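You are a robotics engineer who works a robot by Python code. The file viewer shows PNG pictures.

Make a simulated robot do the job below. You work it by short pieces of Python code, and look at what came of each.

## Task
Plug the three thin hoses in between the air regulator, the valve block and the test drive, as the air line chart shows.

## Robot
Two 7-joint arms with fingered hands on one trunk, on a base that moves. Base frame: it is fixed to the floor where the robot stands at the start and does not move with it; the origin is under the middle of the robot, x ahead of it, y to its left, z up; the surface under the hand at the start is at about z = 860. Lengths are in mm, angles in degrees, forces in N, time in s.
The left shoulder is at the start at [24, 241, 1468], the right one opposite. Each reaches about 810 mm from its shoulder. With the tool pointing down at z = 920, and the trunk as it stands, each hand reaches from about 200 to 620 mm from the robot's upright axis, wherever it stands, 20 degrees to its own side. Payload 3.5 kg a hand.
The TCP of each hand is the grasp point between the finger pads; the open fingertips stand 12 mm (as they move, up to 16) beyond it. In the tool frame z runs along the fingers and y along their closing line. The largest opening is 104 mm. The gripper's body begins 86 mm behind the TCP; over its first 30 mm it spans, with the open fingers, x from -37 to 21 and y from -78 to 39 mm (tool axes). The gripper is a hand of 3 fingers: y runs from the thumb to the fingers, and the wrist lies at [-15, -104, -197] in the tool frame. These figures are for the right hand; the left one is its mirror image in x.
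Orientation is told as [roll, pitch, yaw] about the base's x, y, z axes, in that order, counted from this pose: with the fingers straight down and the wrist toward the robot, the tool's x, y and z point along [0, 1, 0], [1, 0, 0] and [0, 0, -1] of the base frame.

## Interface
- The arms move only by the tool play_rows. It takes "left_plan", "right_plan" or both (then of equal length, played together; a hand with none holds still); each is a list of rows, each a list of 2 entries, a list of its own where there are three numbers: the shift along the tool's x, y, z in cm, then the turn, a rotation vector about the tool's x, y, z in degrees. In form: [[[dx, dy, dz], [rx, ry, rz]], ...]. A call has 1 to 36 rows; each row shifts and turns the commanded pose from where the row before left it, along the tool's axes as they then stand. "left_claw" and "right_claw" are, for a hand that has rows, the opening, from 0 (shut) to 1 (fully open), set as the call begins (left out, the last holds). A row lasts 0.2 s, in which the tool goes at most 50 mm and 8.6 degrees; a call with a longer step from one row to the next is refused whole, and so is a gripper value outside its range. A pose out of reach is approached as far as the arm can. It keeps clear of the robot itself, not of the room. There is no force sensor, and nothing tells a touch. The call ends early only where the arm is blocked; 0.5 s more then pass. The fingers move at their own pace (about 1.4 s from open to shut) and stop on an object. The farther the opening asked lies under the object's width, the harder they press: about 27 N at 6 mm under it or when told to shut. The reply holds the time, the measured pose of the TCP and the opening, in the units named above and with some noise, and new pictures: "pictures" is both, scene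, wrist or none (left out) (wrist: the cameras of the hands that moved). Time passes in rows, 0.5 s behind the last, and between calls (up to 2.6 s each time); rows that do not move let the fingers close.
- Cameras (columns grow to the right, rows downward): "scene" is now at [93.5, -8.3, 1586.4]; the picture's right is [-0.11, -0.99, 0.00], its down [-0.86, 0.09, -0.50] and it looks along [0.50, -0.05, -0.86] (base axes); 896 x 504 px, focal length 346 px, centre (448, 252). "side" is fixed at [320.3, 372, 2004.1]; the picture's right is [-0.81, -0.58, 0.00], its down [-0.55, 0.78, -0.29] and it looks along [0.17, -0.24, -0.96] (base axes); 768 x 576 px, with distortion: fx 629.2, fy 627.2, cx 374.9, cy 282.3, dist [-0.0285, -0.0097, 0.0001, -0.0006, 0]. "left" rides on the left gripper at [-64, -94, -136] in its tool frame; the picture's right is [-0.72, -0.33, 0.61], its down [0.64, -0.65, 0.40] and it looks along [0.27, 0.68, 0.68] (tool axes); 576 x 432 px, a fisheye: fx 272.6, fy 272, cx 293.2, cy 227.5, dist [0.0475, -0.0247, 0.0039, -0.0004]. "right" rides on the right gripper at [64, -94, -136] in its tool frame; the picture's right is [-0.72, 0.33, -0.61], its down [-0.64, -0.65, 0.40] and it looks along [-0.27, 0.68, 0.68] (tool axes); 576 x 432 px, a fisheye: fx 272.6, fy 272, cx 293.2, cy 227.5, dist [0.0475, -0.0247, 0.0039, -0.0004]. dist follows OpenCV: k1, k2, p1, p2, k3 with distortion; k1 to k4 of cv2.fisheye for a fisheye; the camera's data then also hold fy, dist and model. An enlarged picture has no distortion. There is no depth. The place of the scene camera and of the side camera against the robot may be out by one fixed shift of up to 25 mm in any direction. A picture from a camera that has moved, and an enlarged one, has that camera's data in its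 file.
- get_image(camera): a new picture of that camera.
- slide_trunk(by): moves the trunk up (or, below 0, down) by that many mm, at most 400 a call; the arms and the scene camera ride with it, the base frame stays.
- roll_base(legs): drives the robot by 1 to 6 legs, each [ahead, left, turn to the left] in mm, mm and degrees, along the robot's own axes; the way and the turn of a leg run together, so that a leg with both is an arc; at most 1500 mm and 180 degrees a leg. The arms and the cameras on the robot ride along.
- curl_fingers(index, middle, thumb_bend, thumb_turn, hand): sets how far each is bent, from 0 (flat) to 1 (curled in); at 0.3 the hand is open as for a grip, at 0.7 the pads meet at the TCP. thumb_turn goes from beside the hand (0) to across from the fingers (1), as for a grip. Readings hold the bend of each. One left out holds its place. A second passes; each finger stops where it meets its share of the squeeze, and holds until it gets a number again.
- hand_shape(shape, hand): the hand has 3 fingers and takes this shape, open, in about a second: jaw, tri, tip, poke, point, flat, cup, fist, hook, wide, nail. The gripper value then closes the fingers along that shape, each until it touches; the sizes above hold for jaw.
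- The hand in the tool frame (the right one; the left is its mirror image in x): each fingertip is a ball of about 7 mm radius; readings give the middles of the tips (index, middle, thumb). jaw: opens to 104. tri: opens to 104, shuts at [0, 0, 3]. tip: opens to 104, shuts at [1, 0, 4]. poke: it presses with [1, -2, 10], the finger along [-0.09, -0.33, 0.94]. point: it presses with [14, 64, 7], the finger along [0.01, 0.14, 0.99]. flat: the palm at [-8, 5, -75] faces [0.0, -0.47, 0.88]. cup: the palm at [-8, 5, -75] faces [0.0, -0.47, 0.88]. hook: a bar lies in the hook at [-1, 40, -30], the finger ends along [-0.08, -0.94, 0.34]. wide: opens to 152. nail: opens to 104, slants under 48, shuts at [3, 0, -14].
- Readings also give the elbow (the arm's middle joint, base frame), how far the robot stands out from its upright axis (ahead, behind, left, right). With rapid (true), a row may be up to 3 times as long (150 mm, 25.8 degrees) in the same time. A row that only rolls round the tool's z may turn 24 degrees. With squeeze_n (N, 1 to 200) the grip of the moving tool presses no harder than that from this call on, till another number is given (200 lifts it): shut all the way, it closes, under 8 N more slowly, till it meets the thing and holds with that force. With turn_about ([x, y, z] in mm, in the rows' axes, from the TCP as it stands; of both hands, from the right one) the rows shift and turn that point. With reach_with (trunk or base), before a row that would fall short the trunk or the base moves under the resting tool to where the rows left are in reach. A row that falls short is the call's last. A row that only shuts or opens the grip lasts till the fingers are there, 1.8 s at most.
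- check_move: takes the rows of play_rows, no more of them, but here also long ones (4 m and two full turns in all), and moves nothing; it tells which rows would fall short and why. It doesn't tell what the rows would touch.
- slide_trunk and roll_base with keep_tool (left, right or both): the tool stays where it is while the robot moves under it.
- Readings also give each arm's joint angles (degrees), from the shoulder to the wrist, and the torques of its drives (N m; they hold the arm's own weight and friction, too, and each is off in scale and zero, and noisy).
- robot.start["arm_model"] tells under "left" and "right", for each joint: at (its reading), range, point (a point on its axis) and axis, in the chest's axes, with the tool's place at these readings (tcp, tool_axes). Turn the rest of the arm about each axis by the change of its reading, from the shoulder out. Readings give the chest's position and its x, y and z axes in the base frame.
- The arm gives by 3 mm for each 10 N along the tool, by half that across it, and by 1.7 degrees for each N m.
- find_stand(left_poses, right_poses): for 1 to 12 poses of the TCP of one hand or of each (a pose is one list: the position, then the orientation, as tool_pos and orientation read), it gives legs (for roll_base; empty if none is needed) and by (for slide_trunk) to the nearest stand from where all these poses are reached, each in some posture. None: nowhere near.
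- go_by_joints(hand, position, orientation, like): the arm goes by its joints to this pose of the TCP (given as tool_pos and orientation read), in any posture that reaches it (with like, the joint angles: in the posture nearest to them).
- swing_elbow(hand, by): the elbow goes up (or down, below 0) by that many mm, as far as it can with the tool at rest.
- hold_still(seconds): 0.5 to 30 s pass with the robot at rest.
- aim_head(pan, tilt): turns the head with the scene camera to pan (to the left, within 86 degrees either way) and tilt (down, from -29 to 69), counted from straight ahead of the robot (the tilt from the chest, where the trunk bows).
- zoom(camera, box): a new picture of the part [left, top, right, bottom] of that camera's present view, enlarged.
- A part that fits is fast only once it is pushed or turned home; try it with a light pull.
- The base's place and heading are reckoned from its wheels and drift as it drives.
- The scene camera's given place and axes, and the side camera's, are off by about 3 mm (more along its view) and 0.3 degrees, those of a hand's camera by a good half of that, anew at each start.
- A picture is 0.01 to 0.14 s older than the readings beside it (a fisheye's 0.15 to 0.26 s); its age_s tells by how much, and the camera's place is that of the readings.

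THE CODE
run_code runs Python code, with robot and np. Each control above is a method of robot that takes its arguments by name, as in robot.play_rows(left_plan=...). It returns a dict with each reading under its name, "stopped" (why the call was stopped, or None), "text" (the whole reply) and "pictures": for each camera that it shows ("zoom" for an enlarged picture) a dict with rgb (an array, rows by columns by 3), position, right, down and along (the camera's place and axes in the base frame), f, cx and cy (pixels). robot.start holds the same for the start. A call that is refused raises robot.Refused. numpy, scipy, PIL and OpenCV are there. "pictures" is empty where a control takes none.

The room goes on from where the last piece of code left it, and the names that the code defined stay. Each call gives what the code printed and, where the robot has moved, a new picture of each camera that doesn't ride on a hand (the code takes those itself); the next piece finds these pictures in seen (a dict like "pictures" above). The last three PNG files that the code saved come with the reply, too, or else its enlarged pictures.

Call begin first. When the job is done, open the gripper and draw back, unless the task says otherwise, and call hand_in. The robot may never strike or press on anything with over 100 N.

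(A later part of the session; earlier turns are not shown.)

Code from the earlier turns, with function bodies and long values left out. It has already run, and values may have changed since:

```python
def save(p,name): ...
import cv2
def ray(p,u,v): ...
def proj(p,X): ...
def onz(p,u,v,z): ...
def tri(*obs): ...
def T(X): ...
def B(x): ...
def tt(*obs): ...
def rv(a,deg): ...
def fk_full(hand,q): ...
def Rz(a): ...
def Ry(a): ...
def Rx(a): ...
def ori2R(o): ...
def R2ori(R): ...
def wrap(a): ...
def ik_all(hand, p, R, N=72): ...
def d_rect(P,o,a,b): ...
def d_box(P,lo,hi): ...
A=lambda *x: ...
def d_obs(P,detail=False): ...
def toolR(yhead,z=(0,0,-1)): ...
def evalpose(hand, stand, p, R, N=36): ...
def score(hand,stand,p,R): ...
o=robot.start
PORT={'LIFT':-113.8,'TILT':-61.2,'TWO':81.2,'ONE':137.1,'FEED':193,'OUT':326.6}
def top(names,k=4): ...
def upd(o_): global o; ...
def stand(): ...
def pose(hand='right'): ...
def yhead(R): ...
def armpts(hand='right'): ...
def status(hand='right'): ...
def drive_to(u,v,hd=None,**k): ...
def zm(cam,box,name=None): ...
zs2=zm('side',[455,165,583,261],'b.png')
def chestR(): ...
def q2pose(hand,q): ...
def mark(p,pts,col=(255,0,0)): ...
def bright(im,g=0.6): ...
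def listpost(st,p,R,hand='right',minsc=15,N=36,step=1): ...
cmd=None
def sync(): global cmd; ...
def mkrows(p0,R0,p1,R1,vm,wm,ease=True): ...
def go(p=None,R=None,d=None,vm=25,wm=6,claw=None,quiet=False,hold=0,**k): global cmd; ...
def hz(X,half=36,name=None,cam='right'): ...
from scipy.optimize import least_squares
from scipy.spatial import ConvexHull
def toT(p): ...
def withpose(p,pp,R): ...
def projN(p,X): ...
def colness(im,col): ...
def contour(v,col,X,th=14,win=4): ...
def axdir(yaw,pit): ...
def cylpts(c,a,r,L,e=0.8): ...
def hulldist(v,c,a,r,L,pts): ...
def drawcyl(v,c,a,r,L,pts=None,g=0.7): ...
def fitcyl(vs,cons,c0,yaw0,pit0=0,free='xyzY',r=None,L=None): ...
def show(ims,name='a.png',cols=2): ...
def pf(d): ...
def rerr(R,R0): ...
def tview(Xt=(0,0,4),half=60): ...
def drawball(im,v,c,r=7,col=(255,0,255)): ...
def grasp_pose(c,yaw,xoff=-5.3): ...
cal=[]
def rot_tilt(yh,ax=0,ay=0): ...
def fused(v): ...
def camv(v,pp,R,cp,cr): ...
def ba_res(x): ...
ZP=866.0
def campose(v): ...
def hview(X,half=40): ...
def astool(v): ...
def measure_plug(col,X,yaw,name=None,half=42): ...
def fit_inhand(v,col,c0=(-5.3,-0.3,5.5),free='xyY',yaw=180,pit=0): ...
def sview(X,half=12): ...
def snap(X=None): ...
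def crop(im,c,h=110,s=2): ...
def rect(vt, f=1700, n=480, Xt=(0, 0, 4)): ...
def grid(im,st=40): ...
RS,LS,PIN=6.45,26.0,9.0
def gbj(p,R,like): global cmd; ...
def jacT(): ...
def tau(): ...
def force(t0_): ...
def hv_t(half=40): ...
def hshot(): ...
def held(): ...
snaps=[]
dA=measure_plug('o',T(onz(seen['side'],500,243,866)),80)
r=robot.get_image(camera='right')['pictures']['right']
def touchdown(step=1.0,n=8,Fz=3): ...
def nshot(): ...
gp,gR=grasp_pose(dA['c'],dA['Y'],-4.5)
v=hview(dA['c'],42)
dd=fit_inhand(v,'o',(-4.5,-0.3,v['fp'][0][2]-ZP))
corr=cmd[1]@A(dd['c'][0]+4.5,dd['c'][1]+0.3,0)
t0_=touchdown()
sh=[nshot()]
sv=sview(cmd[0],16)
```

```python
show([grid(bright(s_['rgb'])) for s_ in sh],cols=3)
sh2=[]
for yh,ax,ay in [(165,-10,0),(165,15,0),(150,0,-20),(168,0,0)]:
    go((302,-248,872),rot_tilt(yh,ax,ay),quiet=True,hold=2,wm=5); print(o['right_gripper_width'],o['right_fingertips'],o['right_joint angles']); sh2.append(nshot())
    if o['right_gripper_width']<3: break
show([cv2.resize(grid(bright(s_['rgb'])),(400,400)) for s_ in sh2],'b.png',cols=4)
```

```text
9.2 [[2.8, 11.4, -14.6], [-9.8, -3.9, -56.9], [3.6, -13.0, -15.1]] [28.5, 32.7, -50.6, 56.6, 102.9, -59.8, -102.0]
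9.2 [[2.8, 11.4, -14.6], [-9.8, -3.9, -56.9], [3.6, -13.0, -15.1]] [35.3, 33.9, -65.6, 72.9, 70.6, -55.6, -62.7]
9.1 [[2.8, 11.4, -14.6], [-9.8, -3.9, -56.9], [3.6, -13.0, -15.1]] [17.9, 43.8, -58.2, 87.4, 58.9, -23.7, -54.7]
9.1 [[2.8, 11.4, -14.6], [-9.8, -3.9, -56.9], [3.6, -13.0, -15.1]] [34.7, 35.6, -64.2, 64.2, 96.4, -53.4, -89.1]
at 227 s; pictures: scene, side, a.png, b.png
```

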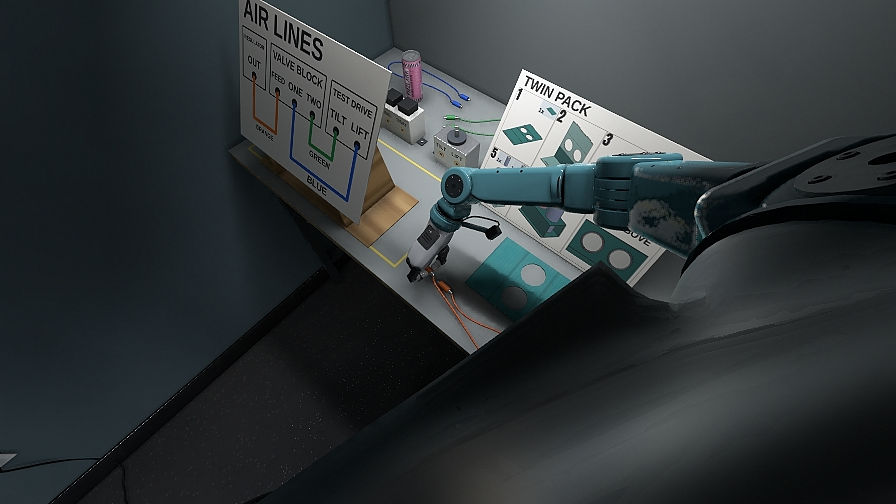

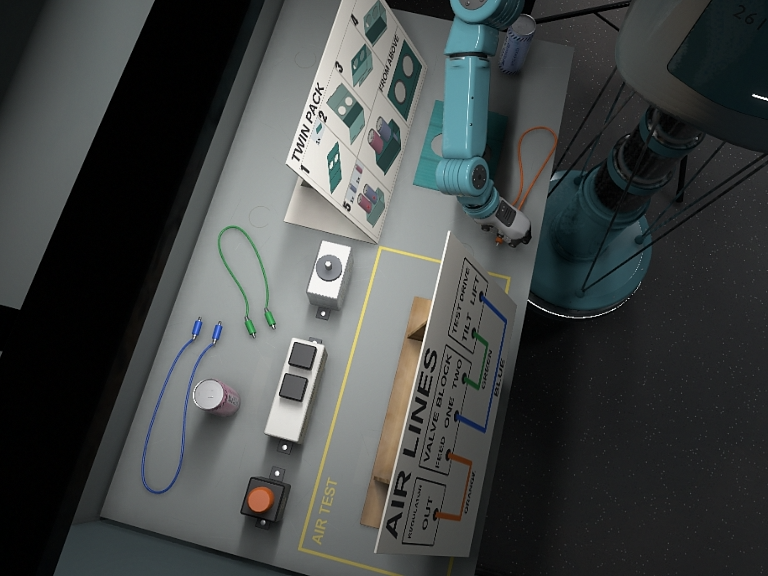

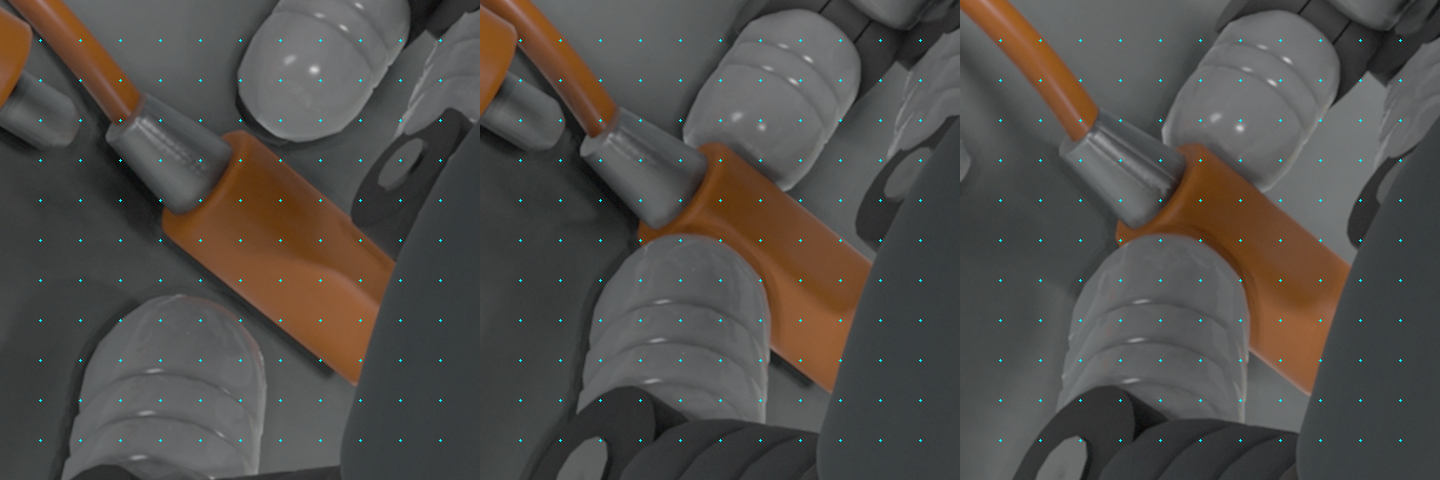

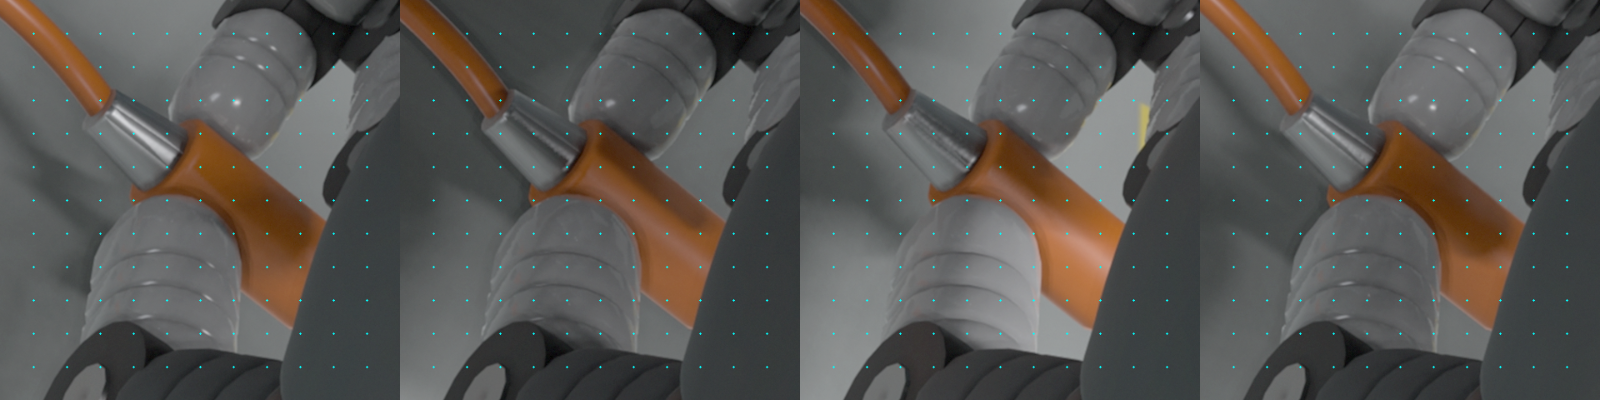

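```python
sh3=[]
go((302,-248,866),toolR(168),quiet=True)
for sq in (10,16):
    go(claw=0.0,squeeze_n=sq,hold=5,quiet=True); print(sq,o['right_gripper_width'],o['right_fingertips']); sh3.append(nshot()); held()
    for yh,ax,ay in [(160,12,0),(150,0,-15),(168,-5,0),(168,0,0)]:
        go((302,-248,868),rot_tilt(yh,ax,ay),quiet=True,hold=1,wm=5); print('  ',o['right_gripper_width'],o['right_fingertips']); held()
    sh3.append(nshot())
show([cv2.resize(grid(bright(s_['rgb'])),(400,400)) for s_ in sh3],'a.png',cols=4)
```

```text
10 6.3 [[2.9, 11.0, -13.0], [-9.1, -2.2, -58.0], [3.0, -12.9, -14.9]]
   6.3 [[2.9, 11.0, -13.0], [-9.1, -2.2, -58.0], [3.0, -12.9, -14.9]]
   6.6 [[3.2, 8.9, -14.0], [-9.0, -1.8, -59.5], [3.0, -12.9, -14.9]]
   6.6 [[3.2, 8.9, -14.0], [-9.0, -1.8, -59.5], [3.0, -12.9, -14.9]]
   6.6 [[3.2, 8.9, -14.0], [-9.0, -1.8, -59.5], [3.0, -12.9, -14.9]]
16 6.1 [[2.8, 9.8, -12.8], [-9.0, -1.8, -59.5], [3.0, -12.4, -15.1]]
   6.1 [[2.8, 9.8, -12.8], [-9.0, -1.8, -59.5], [3.0, -12.4, -15.1]]
   6.0 [[2.8, 9.8, -12.8], [-9.0, -1.8, -59.5], [3.0, -12.4, -15.1]]
   5.0 [[2.8, 9.8, -12.8], [-9.0, -1.8, -59.5], [4.3, -12.0, -15.6]]
   4.8 [[2.8, 9.8, -12.8], [-9.0, -1.8, -59.5], [4.3, -12.0, -15.6]]
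at 241 s; pictures: scene, side, a.png
```

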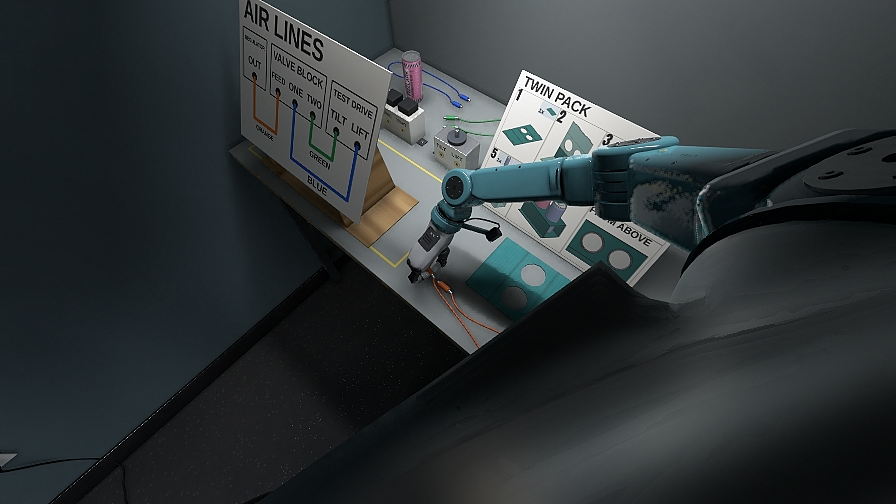

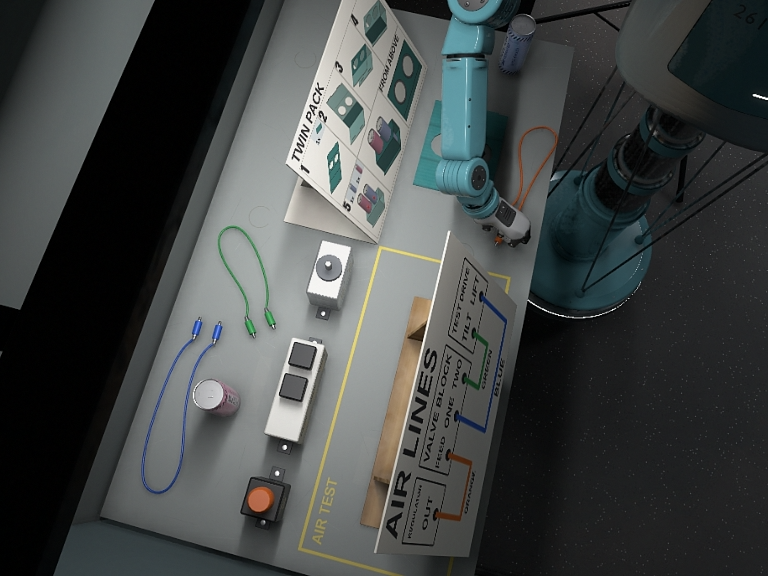

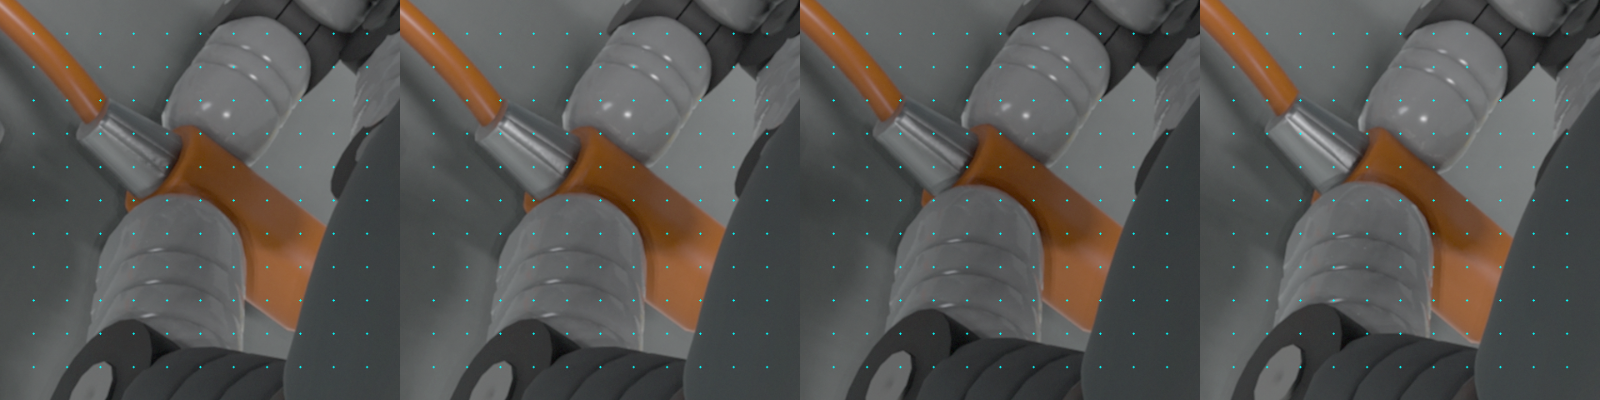

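```python
go((302,-246,857),toolR(168),vm=5,quiet=True)
go(claw=0.23,hold=4,quiet=True)
go(d=(0,0,25),vm=8,quiet=True)
go(cmd[0]+cmd[1]@A(-25,0,0),quiet=True,hold=1)
dA=measure_plug('o',(303,-243,ZP),79)
def nail_down(col,c,yaw,xoff=-4.0,claw=0.23):
    gp,gR=grasp_pose(c,yaw,xoff)
    go((gp[0],gp[1],880),gR,vm=12,quiet=True,claw=claw)
    go((gp[0],gp[1],863),vm=6,hold=1,quiet=True)
    v=hview(c,42); dd=fit_inhand(v,col,(xoff,-0.3,v['fp'][0][2]-ZP))
    corr=cmd[1]@A(dd['c'][0]-xoff,dd['c'][1]+0.3,0); print('fused',v['fp'][0],'corr',corr)
    if np.linalg.norm(corr)>5: show([dd['im']]); raise RuntimeError('plug not where expected')
    go(d=(corr[0],corr[1],-5),vm=5,hold=1,quiet=True)
    return dd
dd=nail_down('o',dA['c'],dA['Y'])
t0_=touchdown(n=10); sh=[nshot()]; vpre=hview(dA['c'],42); pre=fit_inhand(vpre,'o',(-4,-0.3,vpre['fp'][0][2]-ZP))
go(claw=0.0,squeeze_n=7,hold=6,quiet=True); print(o['right_gripper_width'],o['right_fingertips'],force(t0_),pose()[0]); sh.append(nshot())
go(d=(0,0,20),vm=8,hold=1,quiet=True); print(o['right_gripper_width'],o['right_fingertips']); sh.append(nshot())
show([grid(bright(s_['rgb'])) for s_ in sh],cols=3)
```

```text
plug [ 304.88 -235.5   866.  ] 77.5 med 0.32
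in hand [ 4.17 -1.91 -2.06] yaw 180.37 pit 0 med 1.0
fused [ 304.95 -238.48  863.94] corr [-0.21 -8.33  0.  ]
Traceback (most recent call last):
  File "code42", line 16, in <module>
    dd=nail_down('o',dA['c'],dA['Y'])
  File "code42", line 13, in nail_down
    if np.linalg.norm(corr)>5: show([dd['im']]); raise RuntimeError('plug not where expected')
                                                 ^^^^^^^^^^^^^^^^^^^^^^^^^^^^^^^^^^^^^^^^^^^^^
RuntimeError: plug not where expected
at 248 s; pictures: scene, side, a.png
```

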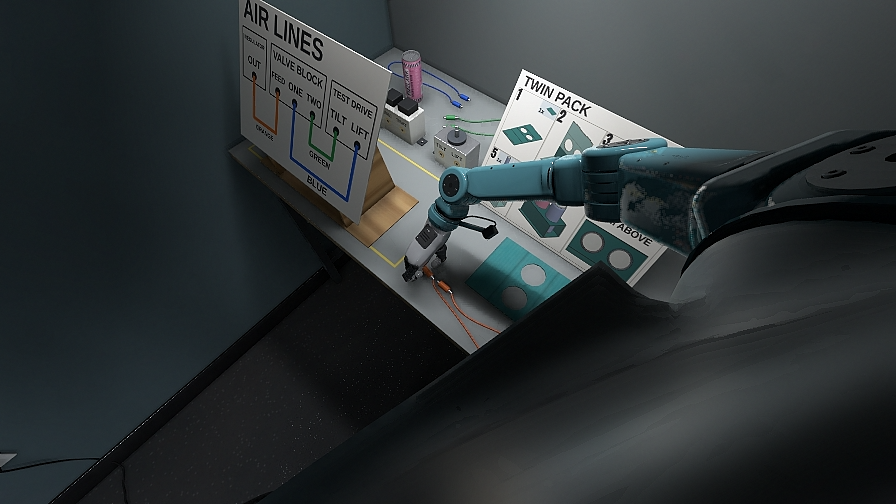

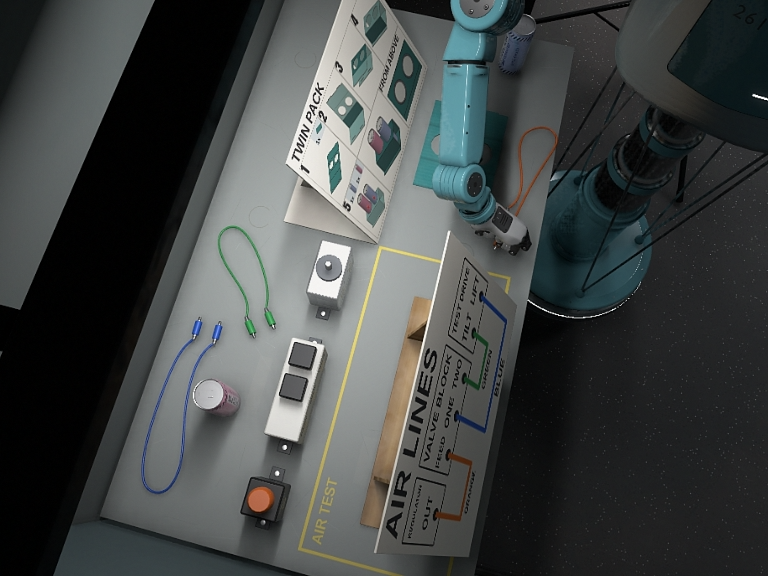

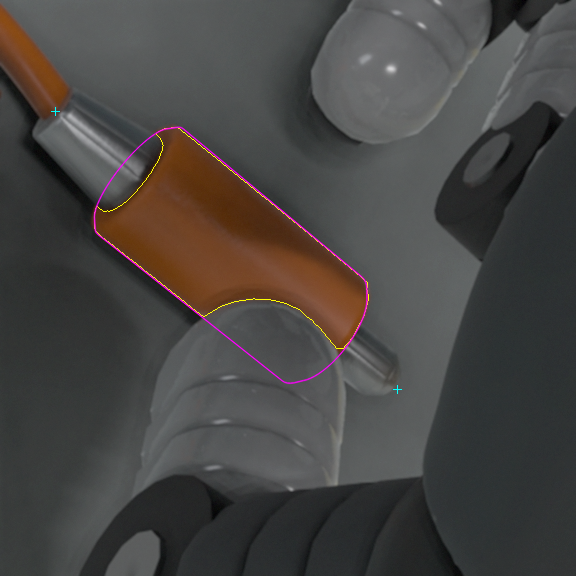

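```python
_hview=hview
def hview(X,half=40,wait=0.5):
    if wait: upd(robot.hold_still(seconds=wait))
    return _hview(X,half)
go(d=(corr if False else cmd[1]@A(dd['c'][0]+4,dd['c'][1]+0.3,0)),vm=5,hold=1,quiet=True) if False else None
v=hview(dA['c'],42); dd=fit_inhand(v,'o',(4,-1.9,v['fp'][0][2]-ZP)); corr=cmd[1]@A(dd['c'][0]+4,dd['c'][1]+0.3,0); print(corr)
go(d=(corr[0],corr[1],0),vm=5,hold=1,quiet=True)
go(d=(0,0,-5),vm=5,hold=1,quiet=True)
t0_=touchdown(n=10); vpre=hview(cmd[0]+A(0,0,13),42); pre=fit_inhand(vpre,'o',(-4,-0.3,vpre['fp'][0][2]-ZP)); sh=[nshot()]
go(claw=0.0,squeeze_n=7,hold=6,quiet=True); print(o['right_gripper_width'],o['right_fingertips'],force(t0_),pose()[0]); sh.append(nshot())
go(d=(0,0,20),vm=8,hold=2,quiet=True); print(o['right_gripper_width'],o['right_fingertips']); sh.append(nshot())
show([grid(bright(s_['rgb'])) for s_ in sh],cols=3)
```

```text
in hand [ 3.37 -0.87 -1.96] yaw 179.92 pit 0 med 0.55
[-1.05 -7.32  0.  ]
  857.0 [ 304.56 -246.79  857.4 ] [0.3  0.06 0.35]
  856.0 [ 304.3 -246.9  857.4] [-0.22  0.45 -0.75]
  855.0 [ 305.06 -246.88  856.2 ] [-0.07  0.25 -0.28]
  854.0 [ 303.76 -246.37  854.4 ] [0.6  0.07 0.71]
  853.0 [ 303.48 -246.26  853.9 ] [0.2  0.2  1.68]
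  852.0 [ 303.86 -246.09  853.5 ] [-1.13  1.58  1.71]
  851.0 [ 303.98 -246.35  853.1 ] [-0.96  0.95  4.7 ]
in hand [ -4.24  -0.37 -13.62] yaw 180.08 pit 0 med 0.51
9.3 [[2.5, 9.7, -14.1], [-7.5, -3.1, -53.8], [2.7, -13.2, -15.5]] [-0.98  0.74  3.91] [ 303.26 -246.82  852.9 ]
7.5 [[3.0, 9.7, -13.0], [-8.3, -2.9, -57.8], [2.5, -13.1, -15.2]]
at 257 s; pictures: scene, side, a.png
```

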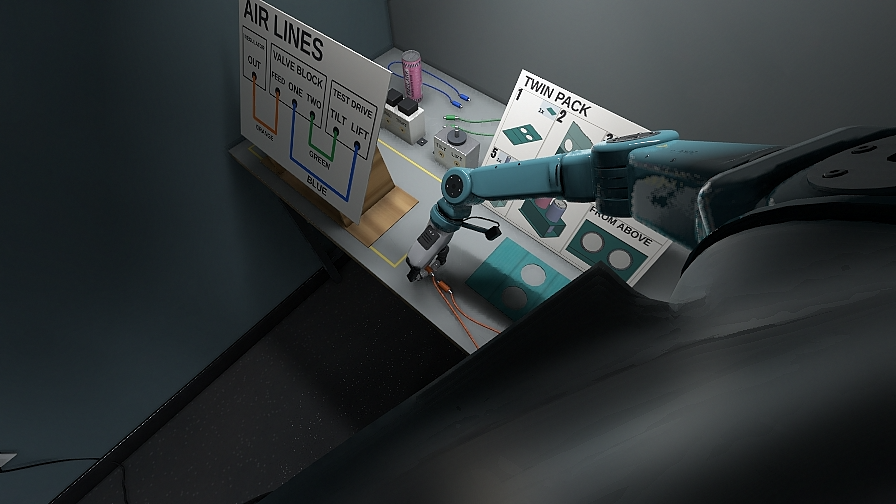

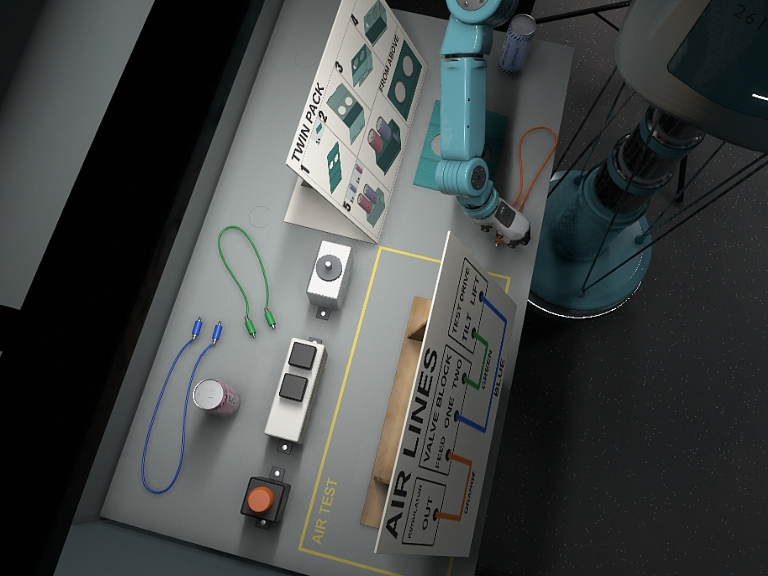

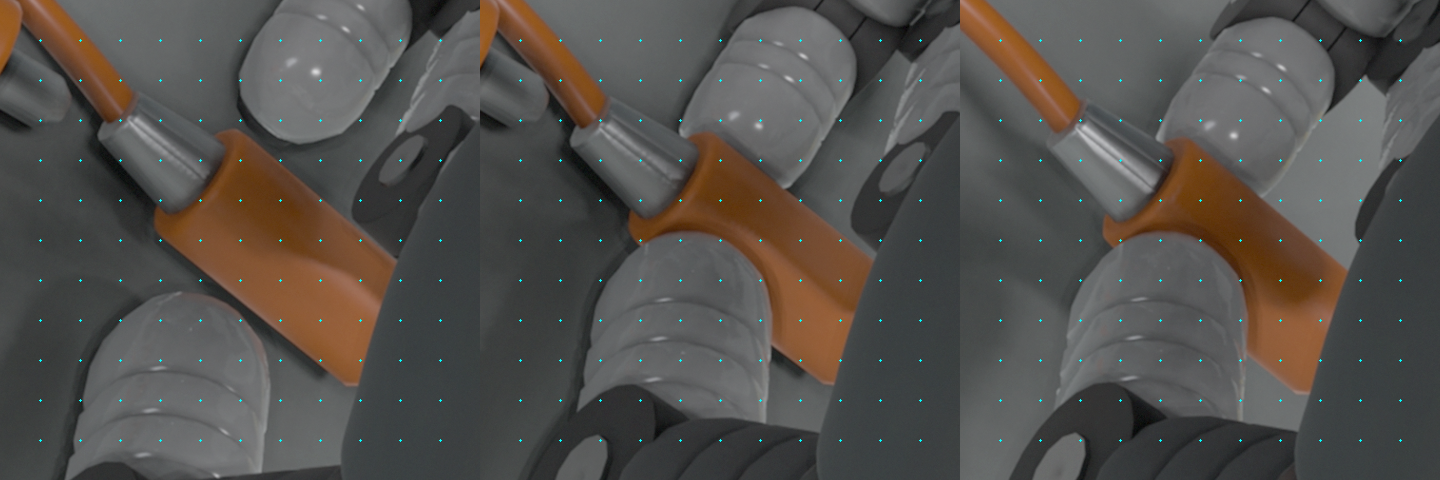

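```python
from scipy.ndimage import map_coordinates
def edgepts(v,col,c,a,reach=7,thr=12):
    if 'D' not in v: v['D']=cv2.GaussianBlur(colness(v['rgb'],col),(0,0),0.6)
    D=v['D']; P=projN(v,cylpts(c,a,RS,LS,0.5)); H=ConvexHull(P); Vt=P[H.vertices]; Vt=np.vstack([Vt,Vt[:1]])
    seg=np.linalg.norm(np.diff(Vt,axis=0),axis=1); s=np.r_[0,np.cumsum(seg)]; ss=np.arange(0,s[-1],2.0)
    Q=np.stack([np.interp(ss,s,Vt[:,0]),np.interp(ss,s,Vt[:,1])],1); Tn=np.roll(Q,-1,0)-np.roll(Q,1,0); Tn/=np.linalg.norm(Tn,axis=1)[:,None]
    N=np.stack([Tn[:,1],-Tn[:,0]],1); N*=np.sign(((Q-Q.mean(0))*N).sum(1))[:,None]
    t=np.arange(-reach-5,reach+5.01,0.5); X=Q[:,None]+N[:,None]*t[None,:,None]
    pr=map_coordinates(D,[X[...,1],X[...,0]],order=1,mode='nearest'); out=[]
    for i in range(len(Q)):
        g=pr[i,:-4]-pr[i,4:]; g[:8]=0; g[-8:]=0; k=g.argmax()+2
        if k<8 or k>len(t)-9: continue
        a_in=pr[i,k-8:k-5].mean(); a_out=pr[i,k+6:k+9].mean()
        if a_in<thr or a_out>0.45*a_in: continue
        m=(a_in+a_out)/2; w=pr[i,k-5:k+6]; j=np.where((w[:-1]>=m)&(w[1:]<m))[0]
        if len(j)!=1: continue
        j=j[0]; out.append(Q[i]+N[i]*(t[k-5+j]+0.5*(w[j]-m)/(w[j]-w[j+1])))
    return np.array(out).reshape(-1,2)
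def fit_edges(vs,col,c0,yaw0,pit0,sig,offs=None,reaches=(14,7,3)):
    # sig: prior sigmas for x,y,z,yaw,pitch ; offs: prior sigma (px) of a free image shift per view
    offs=offs or [0]*len(vs); x0=np.r_[c0,yaw0,pit0,np.zeros(2*len(vs))]; x=x0.copy(); sg=np.r_[sig,np.repeat(np.maximum(offs,1e-3),2)]
    def vv(i,x): q=dict(vs[i]); q['cx']=q['cx']+x[5+2*i]; q['cy']=q['cy']+x[6+2*i]; return q
    for v in vs:
        if 'D' not in v: v['D']=cv2.GaussianBlur(colness(v['rgb'],col),(0,0),0.6)
    for reach in reaches:
        E=[edgepts(vv(i,x),col,x[:3],axdir(x[3],x[4]),reach) for i in range(len(vs))]
        def res(x,fs):
            out=[]
            for i in range(len(vs)):
                if len(E[i]): e=hulldist(vv(i,x),x[:3],axdir(x[3],x[4]),RS,LS,E[i])-0.5; out.append(np.sign(e)*np.sqrt(np.log1p((e/fs)**2))*fs*0.5)
            return np.concatenate(out+[(x-x0)/sg])
        sol=least_squares(res,x,args=(max(0.7,reach/4),),max_nfev=25); x=sol.x
    d=dict(c=x[:3],Y=x[3],P=x[4],a=axdir(x[3],x[4]),off=x[5:].reshape(-1,2),n=[len(e) for e in E])
    d['sd']=np.sqrt(np.diag(np.linalg.inv(sol.jac.T@sol.jac)))[:5]
    d['med']=[round(float(np.median(np.abs(hulldist(vv(i,x),x[:3],d['a'],RS,LS,E[i])-0.5))),2) if len(E[i]) else None for i in range(len(vs))]
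    d['tip']=d['c']+d['a']*(LS/2+PIN); d['vs']=[vv(i,x) for i in range(len(vs))]
    d['ims']=[drawcyl(vv(i,x),d['c'],d['a'],RS,LS,np.clip(np.round(E[i]),0,np.array(vs[i]['rgb'].shape[1::-1])-1)) for i in range(len(vs))]
    print('c',d['c'],'Y %.1f P %.1f'%(d['Y'],d['P']),'tip',d['tip'],'sd',d['sd'],'n',d['n'],'med',d['med']); return d
f0=fit_edges([dict(sh[0])],'o',A(-4.2,-0.4,-13.6),180,0,[5,5,5,8,8])
f1=fit_edges([dict(sh[1])],'o',A(-4.2,-1,-13.6),180,0,[5,5,5,8,8])
f2=fit_edges([dict(sh[2])],'o',A(-4.2,-1,-13),180,0,[5,5,5,8,8])
show(f0['ims']+f1['ims']+f2['ims'],cols=3)
for v in cal[:8]:
    q=withpose(v,*fused(v)); f=fit_edges([q],'o',A(301.3,-294.2,865.9),89.5,0,[5,5,5,8,8])
```

```text
c [ -3.66  -0.69 -14.01] Y 180.5 P -0.5 tip [-25.65  -0.88 -14.22] sd [0.13 0.2  0.26 1.12 1.49] n [264] med [0.14]
c [ -3.35  -1.04 -13.92] Y 181.1 P -3.9 tip [-25.3   -1.48 -15.43] sd [0.22 0.34 0.43 1.49 1.89] n [186] med [0.16]
c [ -3.54  -1.3  -12.76] Y 182.6 P -3.6 tip [-25.48  -2.29 -14.12] sd [0.2  0.33 0.41 1.38 1.76] n [187] med [0.13]
c [ 301.51 -294.31  866.15] Y 89.2 P 1.1 tip [ 301.8  -272.32  866.58] sd [0.3  0.11 0.69 0.46 0.96] n [233] med [0.17]
c [ 300.58 -293.19  861.94] Y 88.7 P 5.9 tip [ 301.07 -271.31  864.2 ] sd [0.11 0.17 0.63 0.28 1.12] n [230] med [0.16]
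c [ 301.33 -293.9   865.81] Y 90.1 P -0.9 tip [ 301.3  -271.91  865.47] sd [0.3  0.14 0.68 0.76 1.64] n [203] med [0.29]
c [ 301.46 -293.8   864.77] Y 85.0 P 15.1 tip [ 303.32 -272.65  870.52] sd [0.23 0.45 0.79 1.32 4.03] n [215] med [0.49]
c [ 301.46 -292.12  861.2 ] Y 89.5 P 4.2 tip [ 301.65 -270.18  862.8 ] sd [0.05 0.56 0.99 0.31 3.3 ] n [204] med [0.23]
c [ 301.5  -294.64  865.45] Y 88.3 P 5.5 tip [ 302.14 -272.75  867.56] sd [0.18 0.68 0.77 0.46 1.6 ] n [185] med [0.26]
c [ 300.79 -295.93  866.26] Y 90.6 P 4.4 tip [ 300.55 -274.    867.96] sd [0.15 0.41 0.79 0.55 2.65] n [184] med [0.16]
c [ 301.48 -292.28  862.31] Y 89.7 P 4.7 tip [ 301.58 -270.36  864.13] sd [0.05 0.67 1.19 0.34 3.63] n [172] med [0.25]
at 257 s; pictures: a.png
```

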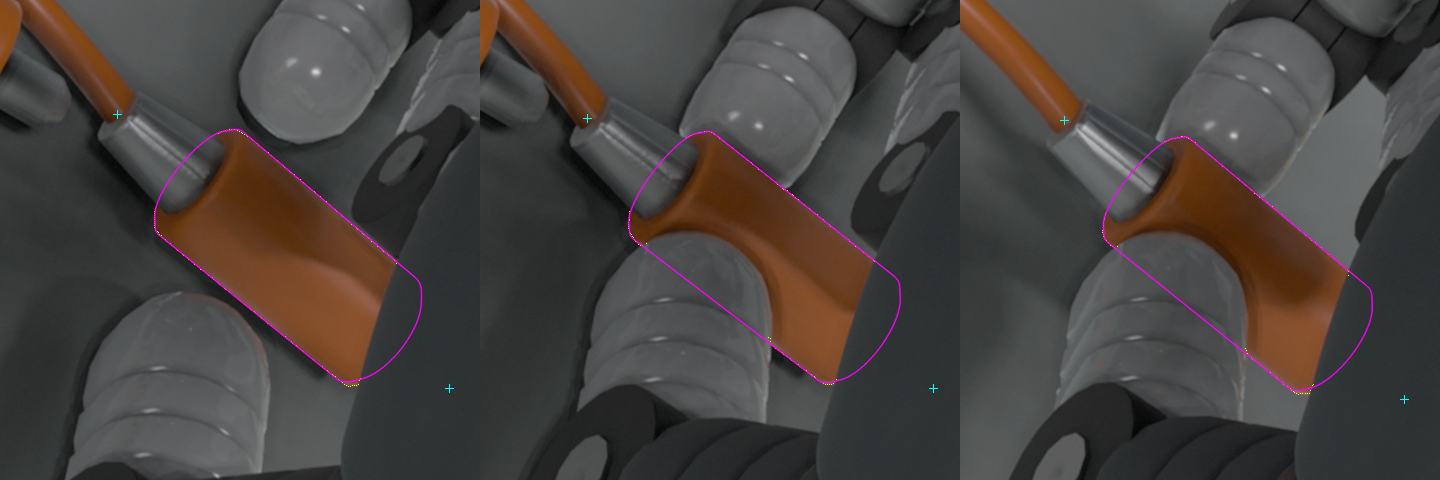

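```python
def snap():
    Xp=cmd[0]+cmd[1]@A(-6,0,-13); hv=hview(Xp,42); sv=sview(Xp,16); p,R=hv['fp']
    q=dict(f=sv['f'],cx=sv['cx'],cy=sv['cy'],rgb=sv['rgb'],position=R.T@(sv['position']+SOFF-p))
    for k in ('right','down','along'): q[k]=R.T@sv[k]
    return dict(side=q,hand=rect(astool(hv),Xt=(0,0,-10)),sv=sv,fp=hv['fp'])
SOFF=np.zeros(3)
go((302,-240,885),quiet=True)
sn=[]
for yh,ax,ay in [(168,0,0),(165,22,0),(165,-15,-8)]:
    go((302,-240,885),rot_tilt(yh,ax,ay),quiet=True,wm=5); held(); sn.append(snap())
go((302,-240,885),toolR(165),quiet=True); print(o['right_gripper_width'])
# side camera offset from the other orange plug
sv=sn[0]['sv']; cB=contour(sv,'o',A(303,-299,866)); fB=fitcyl([sv],[cB],A(303,-299,866),89.5,0,'xyY'); print(fB['c'],fB['Y'],fB['med'])
show([crop(drawcyl(s_['side'],f2['c'],f2['a'],RS,LS),projN(s_['side'],f2['c']),80,3) for s_ in sn],'a.png',3)
```

```text
7.9
[ 302.18 -254.05  866.  ] 79.29676484633312 1.2927072109168734
at 265 s; pictures: scene, side, a.png
```

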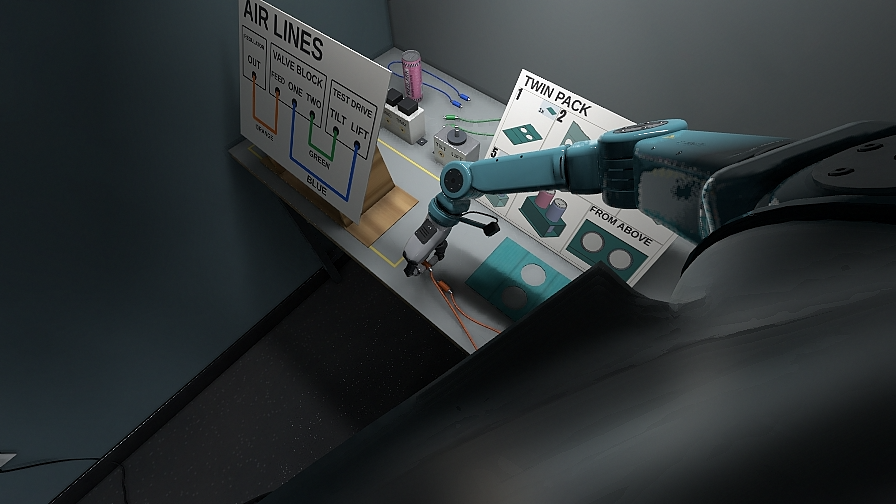

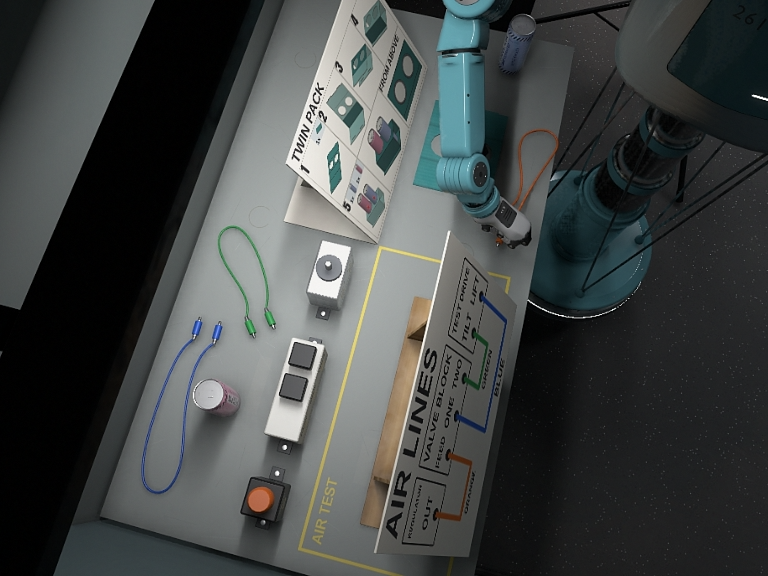

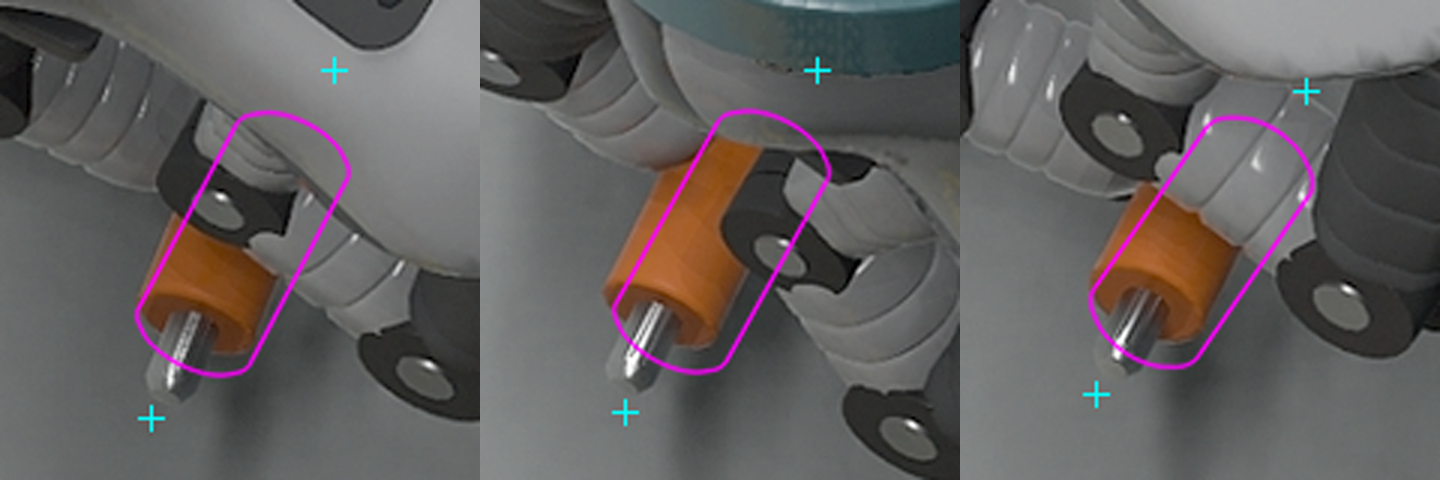

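```python
sv=toT(zs2); fB=fit_edges([sv],'o',A(303,-298,866),89.5,0,[10,10,0.01,8,0.01],reaches=(14,7,3)); SOFF=A(301.32,-294.17,866)-fB['c']; print(SOFF)
for s_ in sn: s_['side']['position']=s_['fp'][1].T@(s_['sv']['position']+SOFF-s_['fp'][0])
def fit_held(sn,col,c0=(-3.6,-1.2,-13),so=1.5,name='a.png'):
    fh=fit_edges([dict(sn[-1]['hand'])],col,A(*c0),180,0,[3,1.5,1.5,4,4])
    vs=[dict(sn[-1]['hand'])]+[dict(s_['side']) for s_ in sn]
    f=fit_edges(vs,col,fh['c'],fh['Y'],fh['P'],[3,3,3,6,6],offs=[0]+[so]*len(sn),reaches=(8,5,3)); print(f['off'].ravel())
    show([f['ims'][0]]+[crop(im,projN(v,f['c']),80,3) for im,v in zip(f['ims'][1:],f['vs'][1:])],name,2 if len(sn)==3 else 3); return f
for s_ in sn: fit_edges([dict(s_['hand'])],'o',f2['c'],180,0,[3,1.5,1.5,4,4])
H=fit_held(sn,'o')
```

```text
c [ 303.04 -297.15  866.  ] Y 89.1 P 0.0 tip [ 303.37 -275.15  866.  ] sd [0.11 0.14 0.01 0.82 0.01] n [109] med [0.42]
[-1.72  2.98  0.  ]
c [ -3.55  -1.32 -12.79] Y 181.7 P -2.6 tip [-25.51  -1.98 -13.79] sd [0.2  0.32 0.4  1.29 1.65] n [187] med [0.12]
c [ -3.95  -0.78 -11.63] Y 179.7 P -2.5 tip [-25.93  -0.68 -12.58] sd [0.22 0.33 0.42 1.3  1.68] n [193] med [0.18]
c [ -3.32  -1.8  -12.92] Y 180.6 P -3.5 tip [-25.27  -2.02 -14.25] sd [0.2  0.32 0.4  1.39 1.83] n [187] med [0.18]
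c [ -3.31  -1.81 -12.94] Y 180.6 P -3.4 tip [-25.27  -2.02 -14.25] sd [0.2  0.32 0.4  1.4  1.83] n [187] med [0.18]
c [ -3.58  -1.21 -12.17] Y 179.7 P -2.1 tip [-25.56  -1.09 -12.99] sd [0.14 0.2  0.25 0.98 1.3 ] n [188, 45, 60, 51] med [0.43, 0.8, 0.43, 0.39]
[-0.    0.    1.78  1.16  0.38  0.45  1.3  -0.55]
at 265 s; pictures: a.png
```

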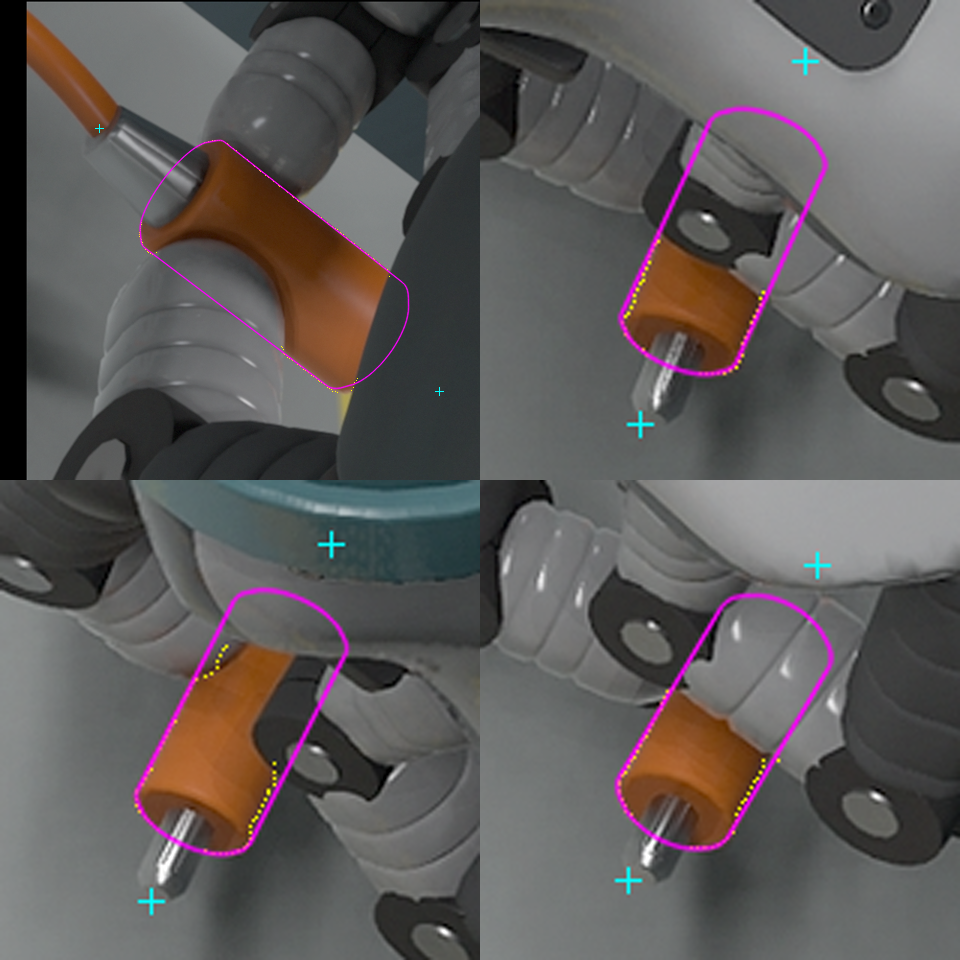

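```python
def score2(st,p,R,detail=False):
    r=evalpose('right',st,A(*p),R,48)
    if r is None: return (-99,None)
    Q,E,cl,mg=r; sc=np.minimum(np.minimum(cl,mg*3),-2.5*Q[:,5]); sc[Q[:,4]<-60]=-99; i=sc.argmax(); return sc[i],(np.round(Q[i]),np.round(E[i]),round(cl[i]),round(mg[i]))
def search(poses,us=(20,50),hds=(60,75,90),vs=range(-500,141,40),zs=(1330,1380,1430,1480),k=5):
    L=[]
    for u in us:
        for hd in hds:
            for v in vs:
                for z in zs:
                    st=(u,v,hd,z); m=999
                    for p,R in poses:
                        m=min(m,score2(st,p,R)[0])
                        if m<10: break
                    L.append((m,st))
    L.sort(key=lambda x:-x[0])
    for m,st in L[:k]:
        print(round(m),st); 
        for p,R in poses: print('     ',score2(st,p,R)[1])
for nm in ('FEED','OUT'):
    print(nm); search([((545,PORT[nm],880),toolR(90)),((550,PORT[nm]-20,1050),toolR(90))],k=3)
```

```text
FEED
55 (50, -300, 90, 1330)
      (array([ 24.,  51., -28.,  64.,  61., -40.,  -6.]), array([ 516., -176., 1157.]), 55, 62)
      (array([ 79.,  80., -93.,  90.,  79., -40.,  15.]), array([ 583., -203., 1314.]), 94, 54)
52 (50, -20, 90, 1380)
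      (array([-46.,  86., -25., 101., -59., -21., 144.]), array([ 591.,   -5., 1339.]), 91, 20)
      (array([  81.,  129., -117.,  127.,   72.,  -23.,    2.]), array([ 541., -169., 1393.]), 94, 17)
52 (50, -260, 75, 1330)
      (array([ 40.,  37., -42.,  56.,  61., -42., -13.]), array([ 495., -173., 1151.]), 52, 54)
      (array([ 85.,  61., -99.,  84.,  82., -40.,  12.]), array([ 573., -204., 1312.]), 94, 48)
OUT
53 (50, 100, 90, 1380)
      (array([  2.,  87., -72., 100., -57., -21., 144.]), array([ 591.,  130., 1340.]), 91, 28)
      (array([  81.,  126., -116.,  126.,   69.,  -23.,    6.]), array([ 550.,  -36., 1393.]), 94, 18)
52 (50, 60, 90, 1330)
      (array([-43.,  99., -25., 106., -47., -21., 144.]), array([ 590.,  122., 1337.]), 63, 23)
      (array([ 68., 122., -97., 127.,  76., -26.,  12.]), array([ 562.,  -46., 1377.]), 79, 17)
44 (50, -20, 90, 1430)
      (array([ -8.,  55., -22.,  75.,  60., -19.,  -2.]), array([ 532.,    2., 1247.]), 44, 58)
      (array([-41.,  61.,  26., 108.,  59., -43.,   6.]), array([ 559.,  -71., 1310.]), 90, 25)
at 265 s; pictures: none, as the robot has not moved
```

```python
go((310,-250,1030),150,vm=20,wm=4); held()
go((340,-240,1180),115,vm=20,wm=4); held()
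go((490,-190,1180),90,vm=20,wm=4); held()
show([grid(bright(nshot()['rgb']))])
```

```text
err [1.61 1.21 0.7 ] [-0.21  0.24  0.  ]
right tcp [ 311.61 -248.79 1030.7 ] yhead 150.0 zax [  -0.   -0. -100.] w 8.0 q [52.7, 59.8, -78.8, 103.8, 91.7, -42.9, -43.4] 
   elbow [ 522.99 -527.37 1319.75] wrist [ 410.47 -287.91 1228.17] clear up (194, 'twinB') fore (136, 'chart') cam (223, 'chart') stand [   8.51 -567.02   75.5  1424.9 ] t 267.3
err [ 1.18 -0.14  0.9 ] [0.05 0.13 0.2 ]
right tcp [ 341.18 -240.14 1180.9 ] yhead 115.2 zax [  -0.    0. -100.] w 8.0 q [64.9, 72.3, -70.4, 125.5, 71.8, -53.9, 14.8] 
   elbow [ 545.03 -567.41 1382.45] wrist [ 400.06 -327.92 1378.07] clear up (234, 'twinB') fore (229, 'chart') cam (258, 'chart') stand [   8.51 -567.02   75.5  1425.8 ] t 269.7
err [ 0.8   2.19 -1.3 ] [-0.2  0.1  0.2]
right tcp [ 490.8  -187.81 1178.7 ] yhead 90.2 zax [  -0.   -0. -100.] w 7.5 q [65.7, 72.7, -68.9, 102.7, 72.0, -52.9, 17.2] 
   elbow [ 546.55 -568.72 1388.59] wrist [ 507.42 -291.72 1377.49] clear up (239, 'twinB') fore (217, 'chart') cam (180, 'chart') stand [   8.51 -567.02   75.5  1428.8 ] t 271.9
at 272 s; pictures: scene, side, a.png
```

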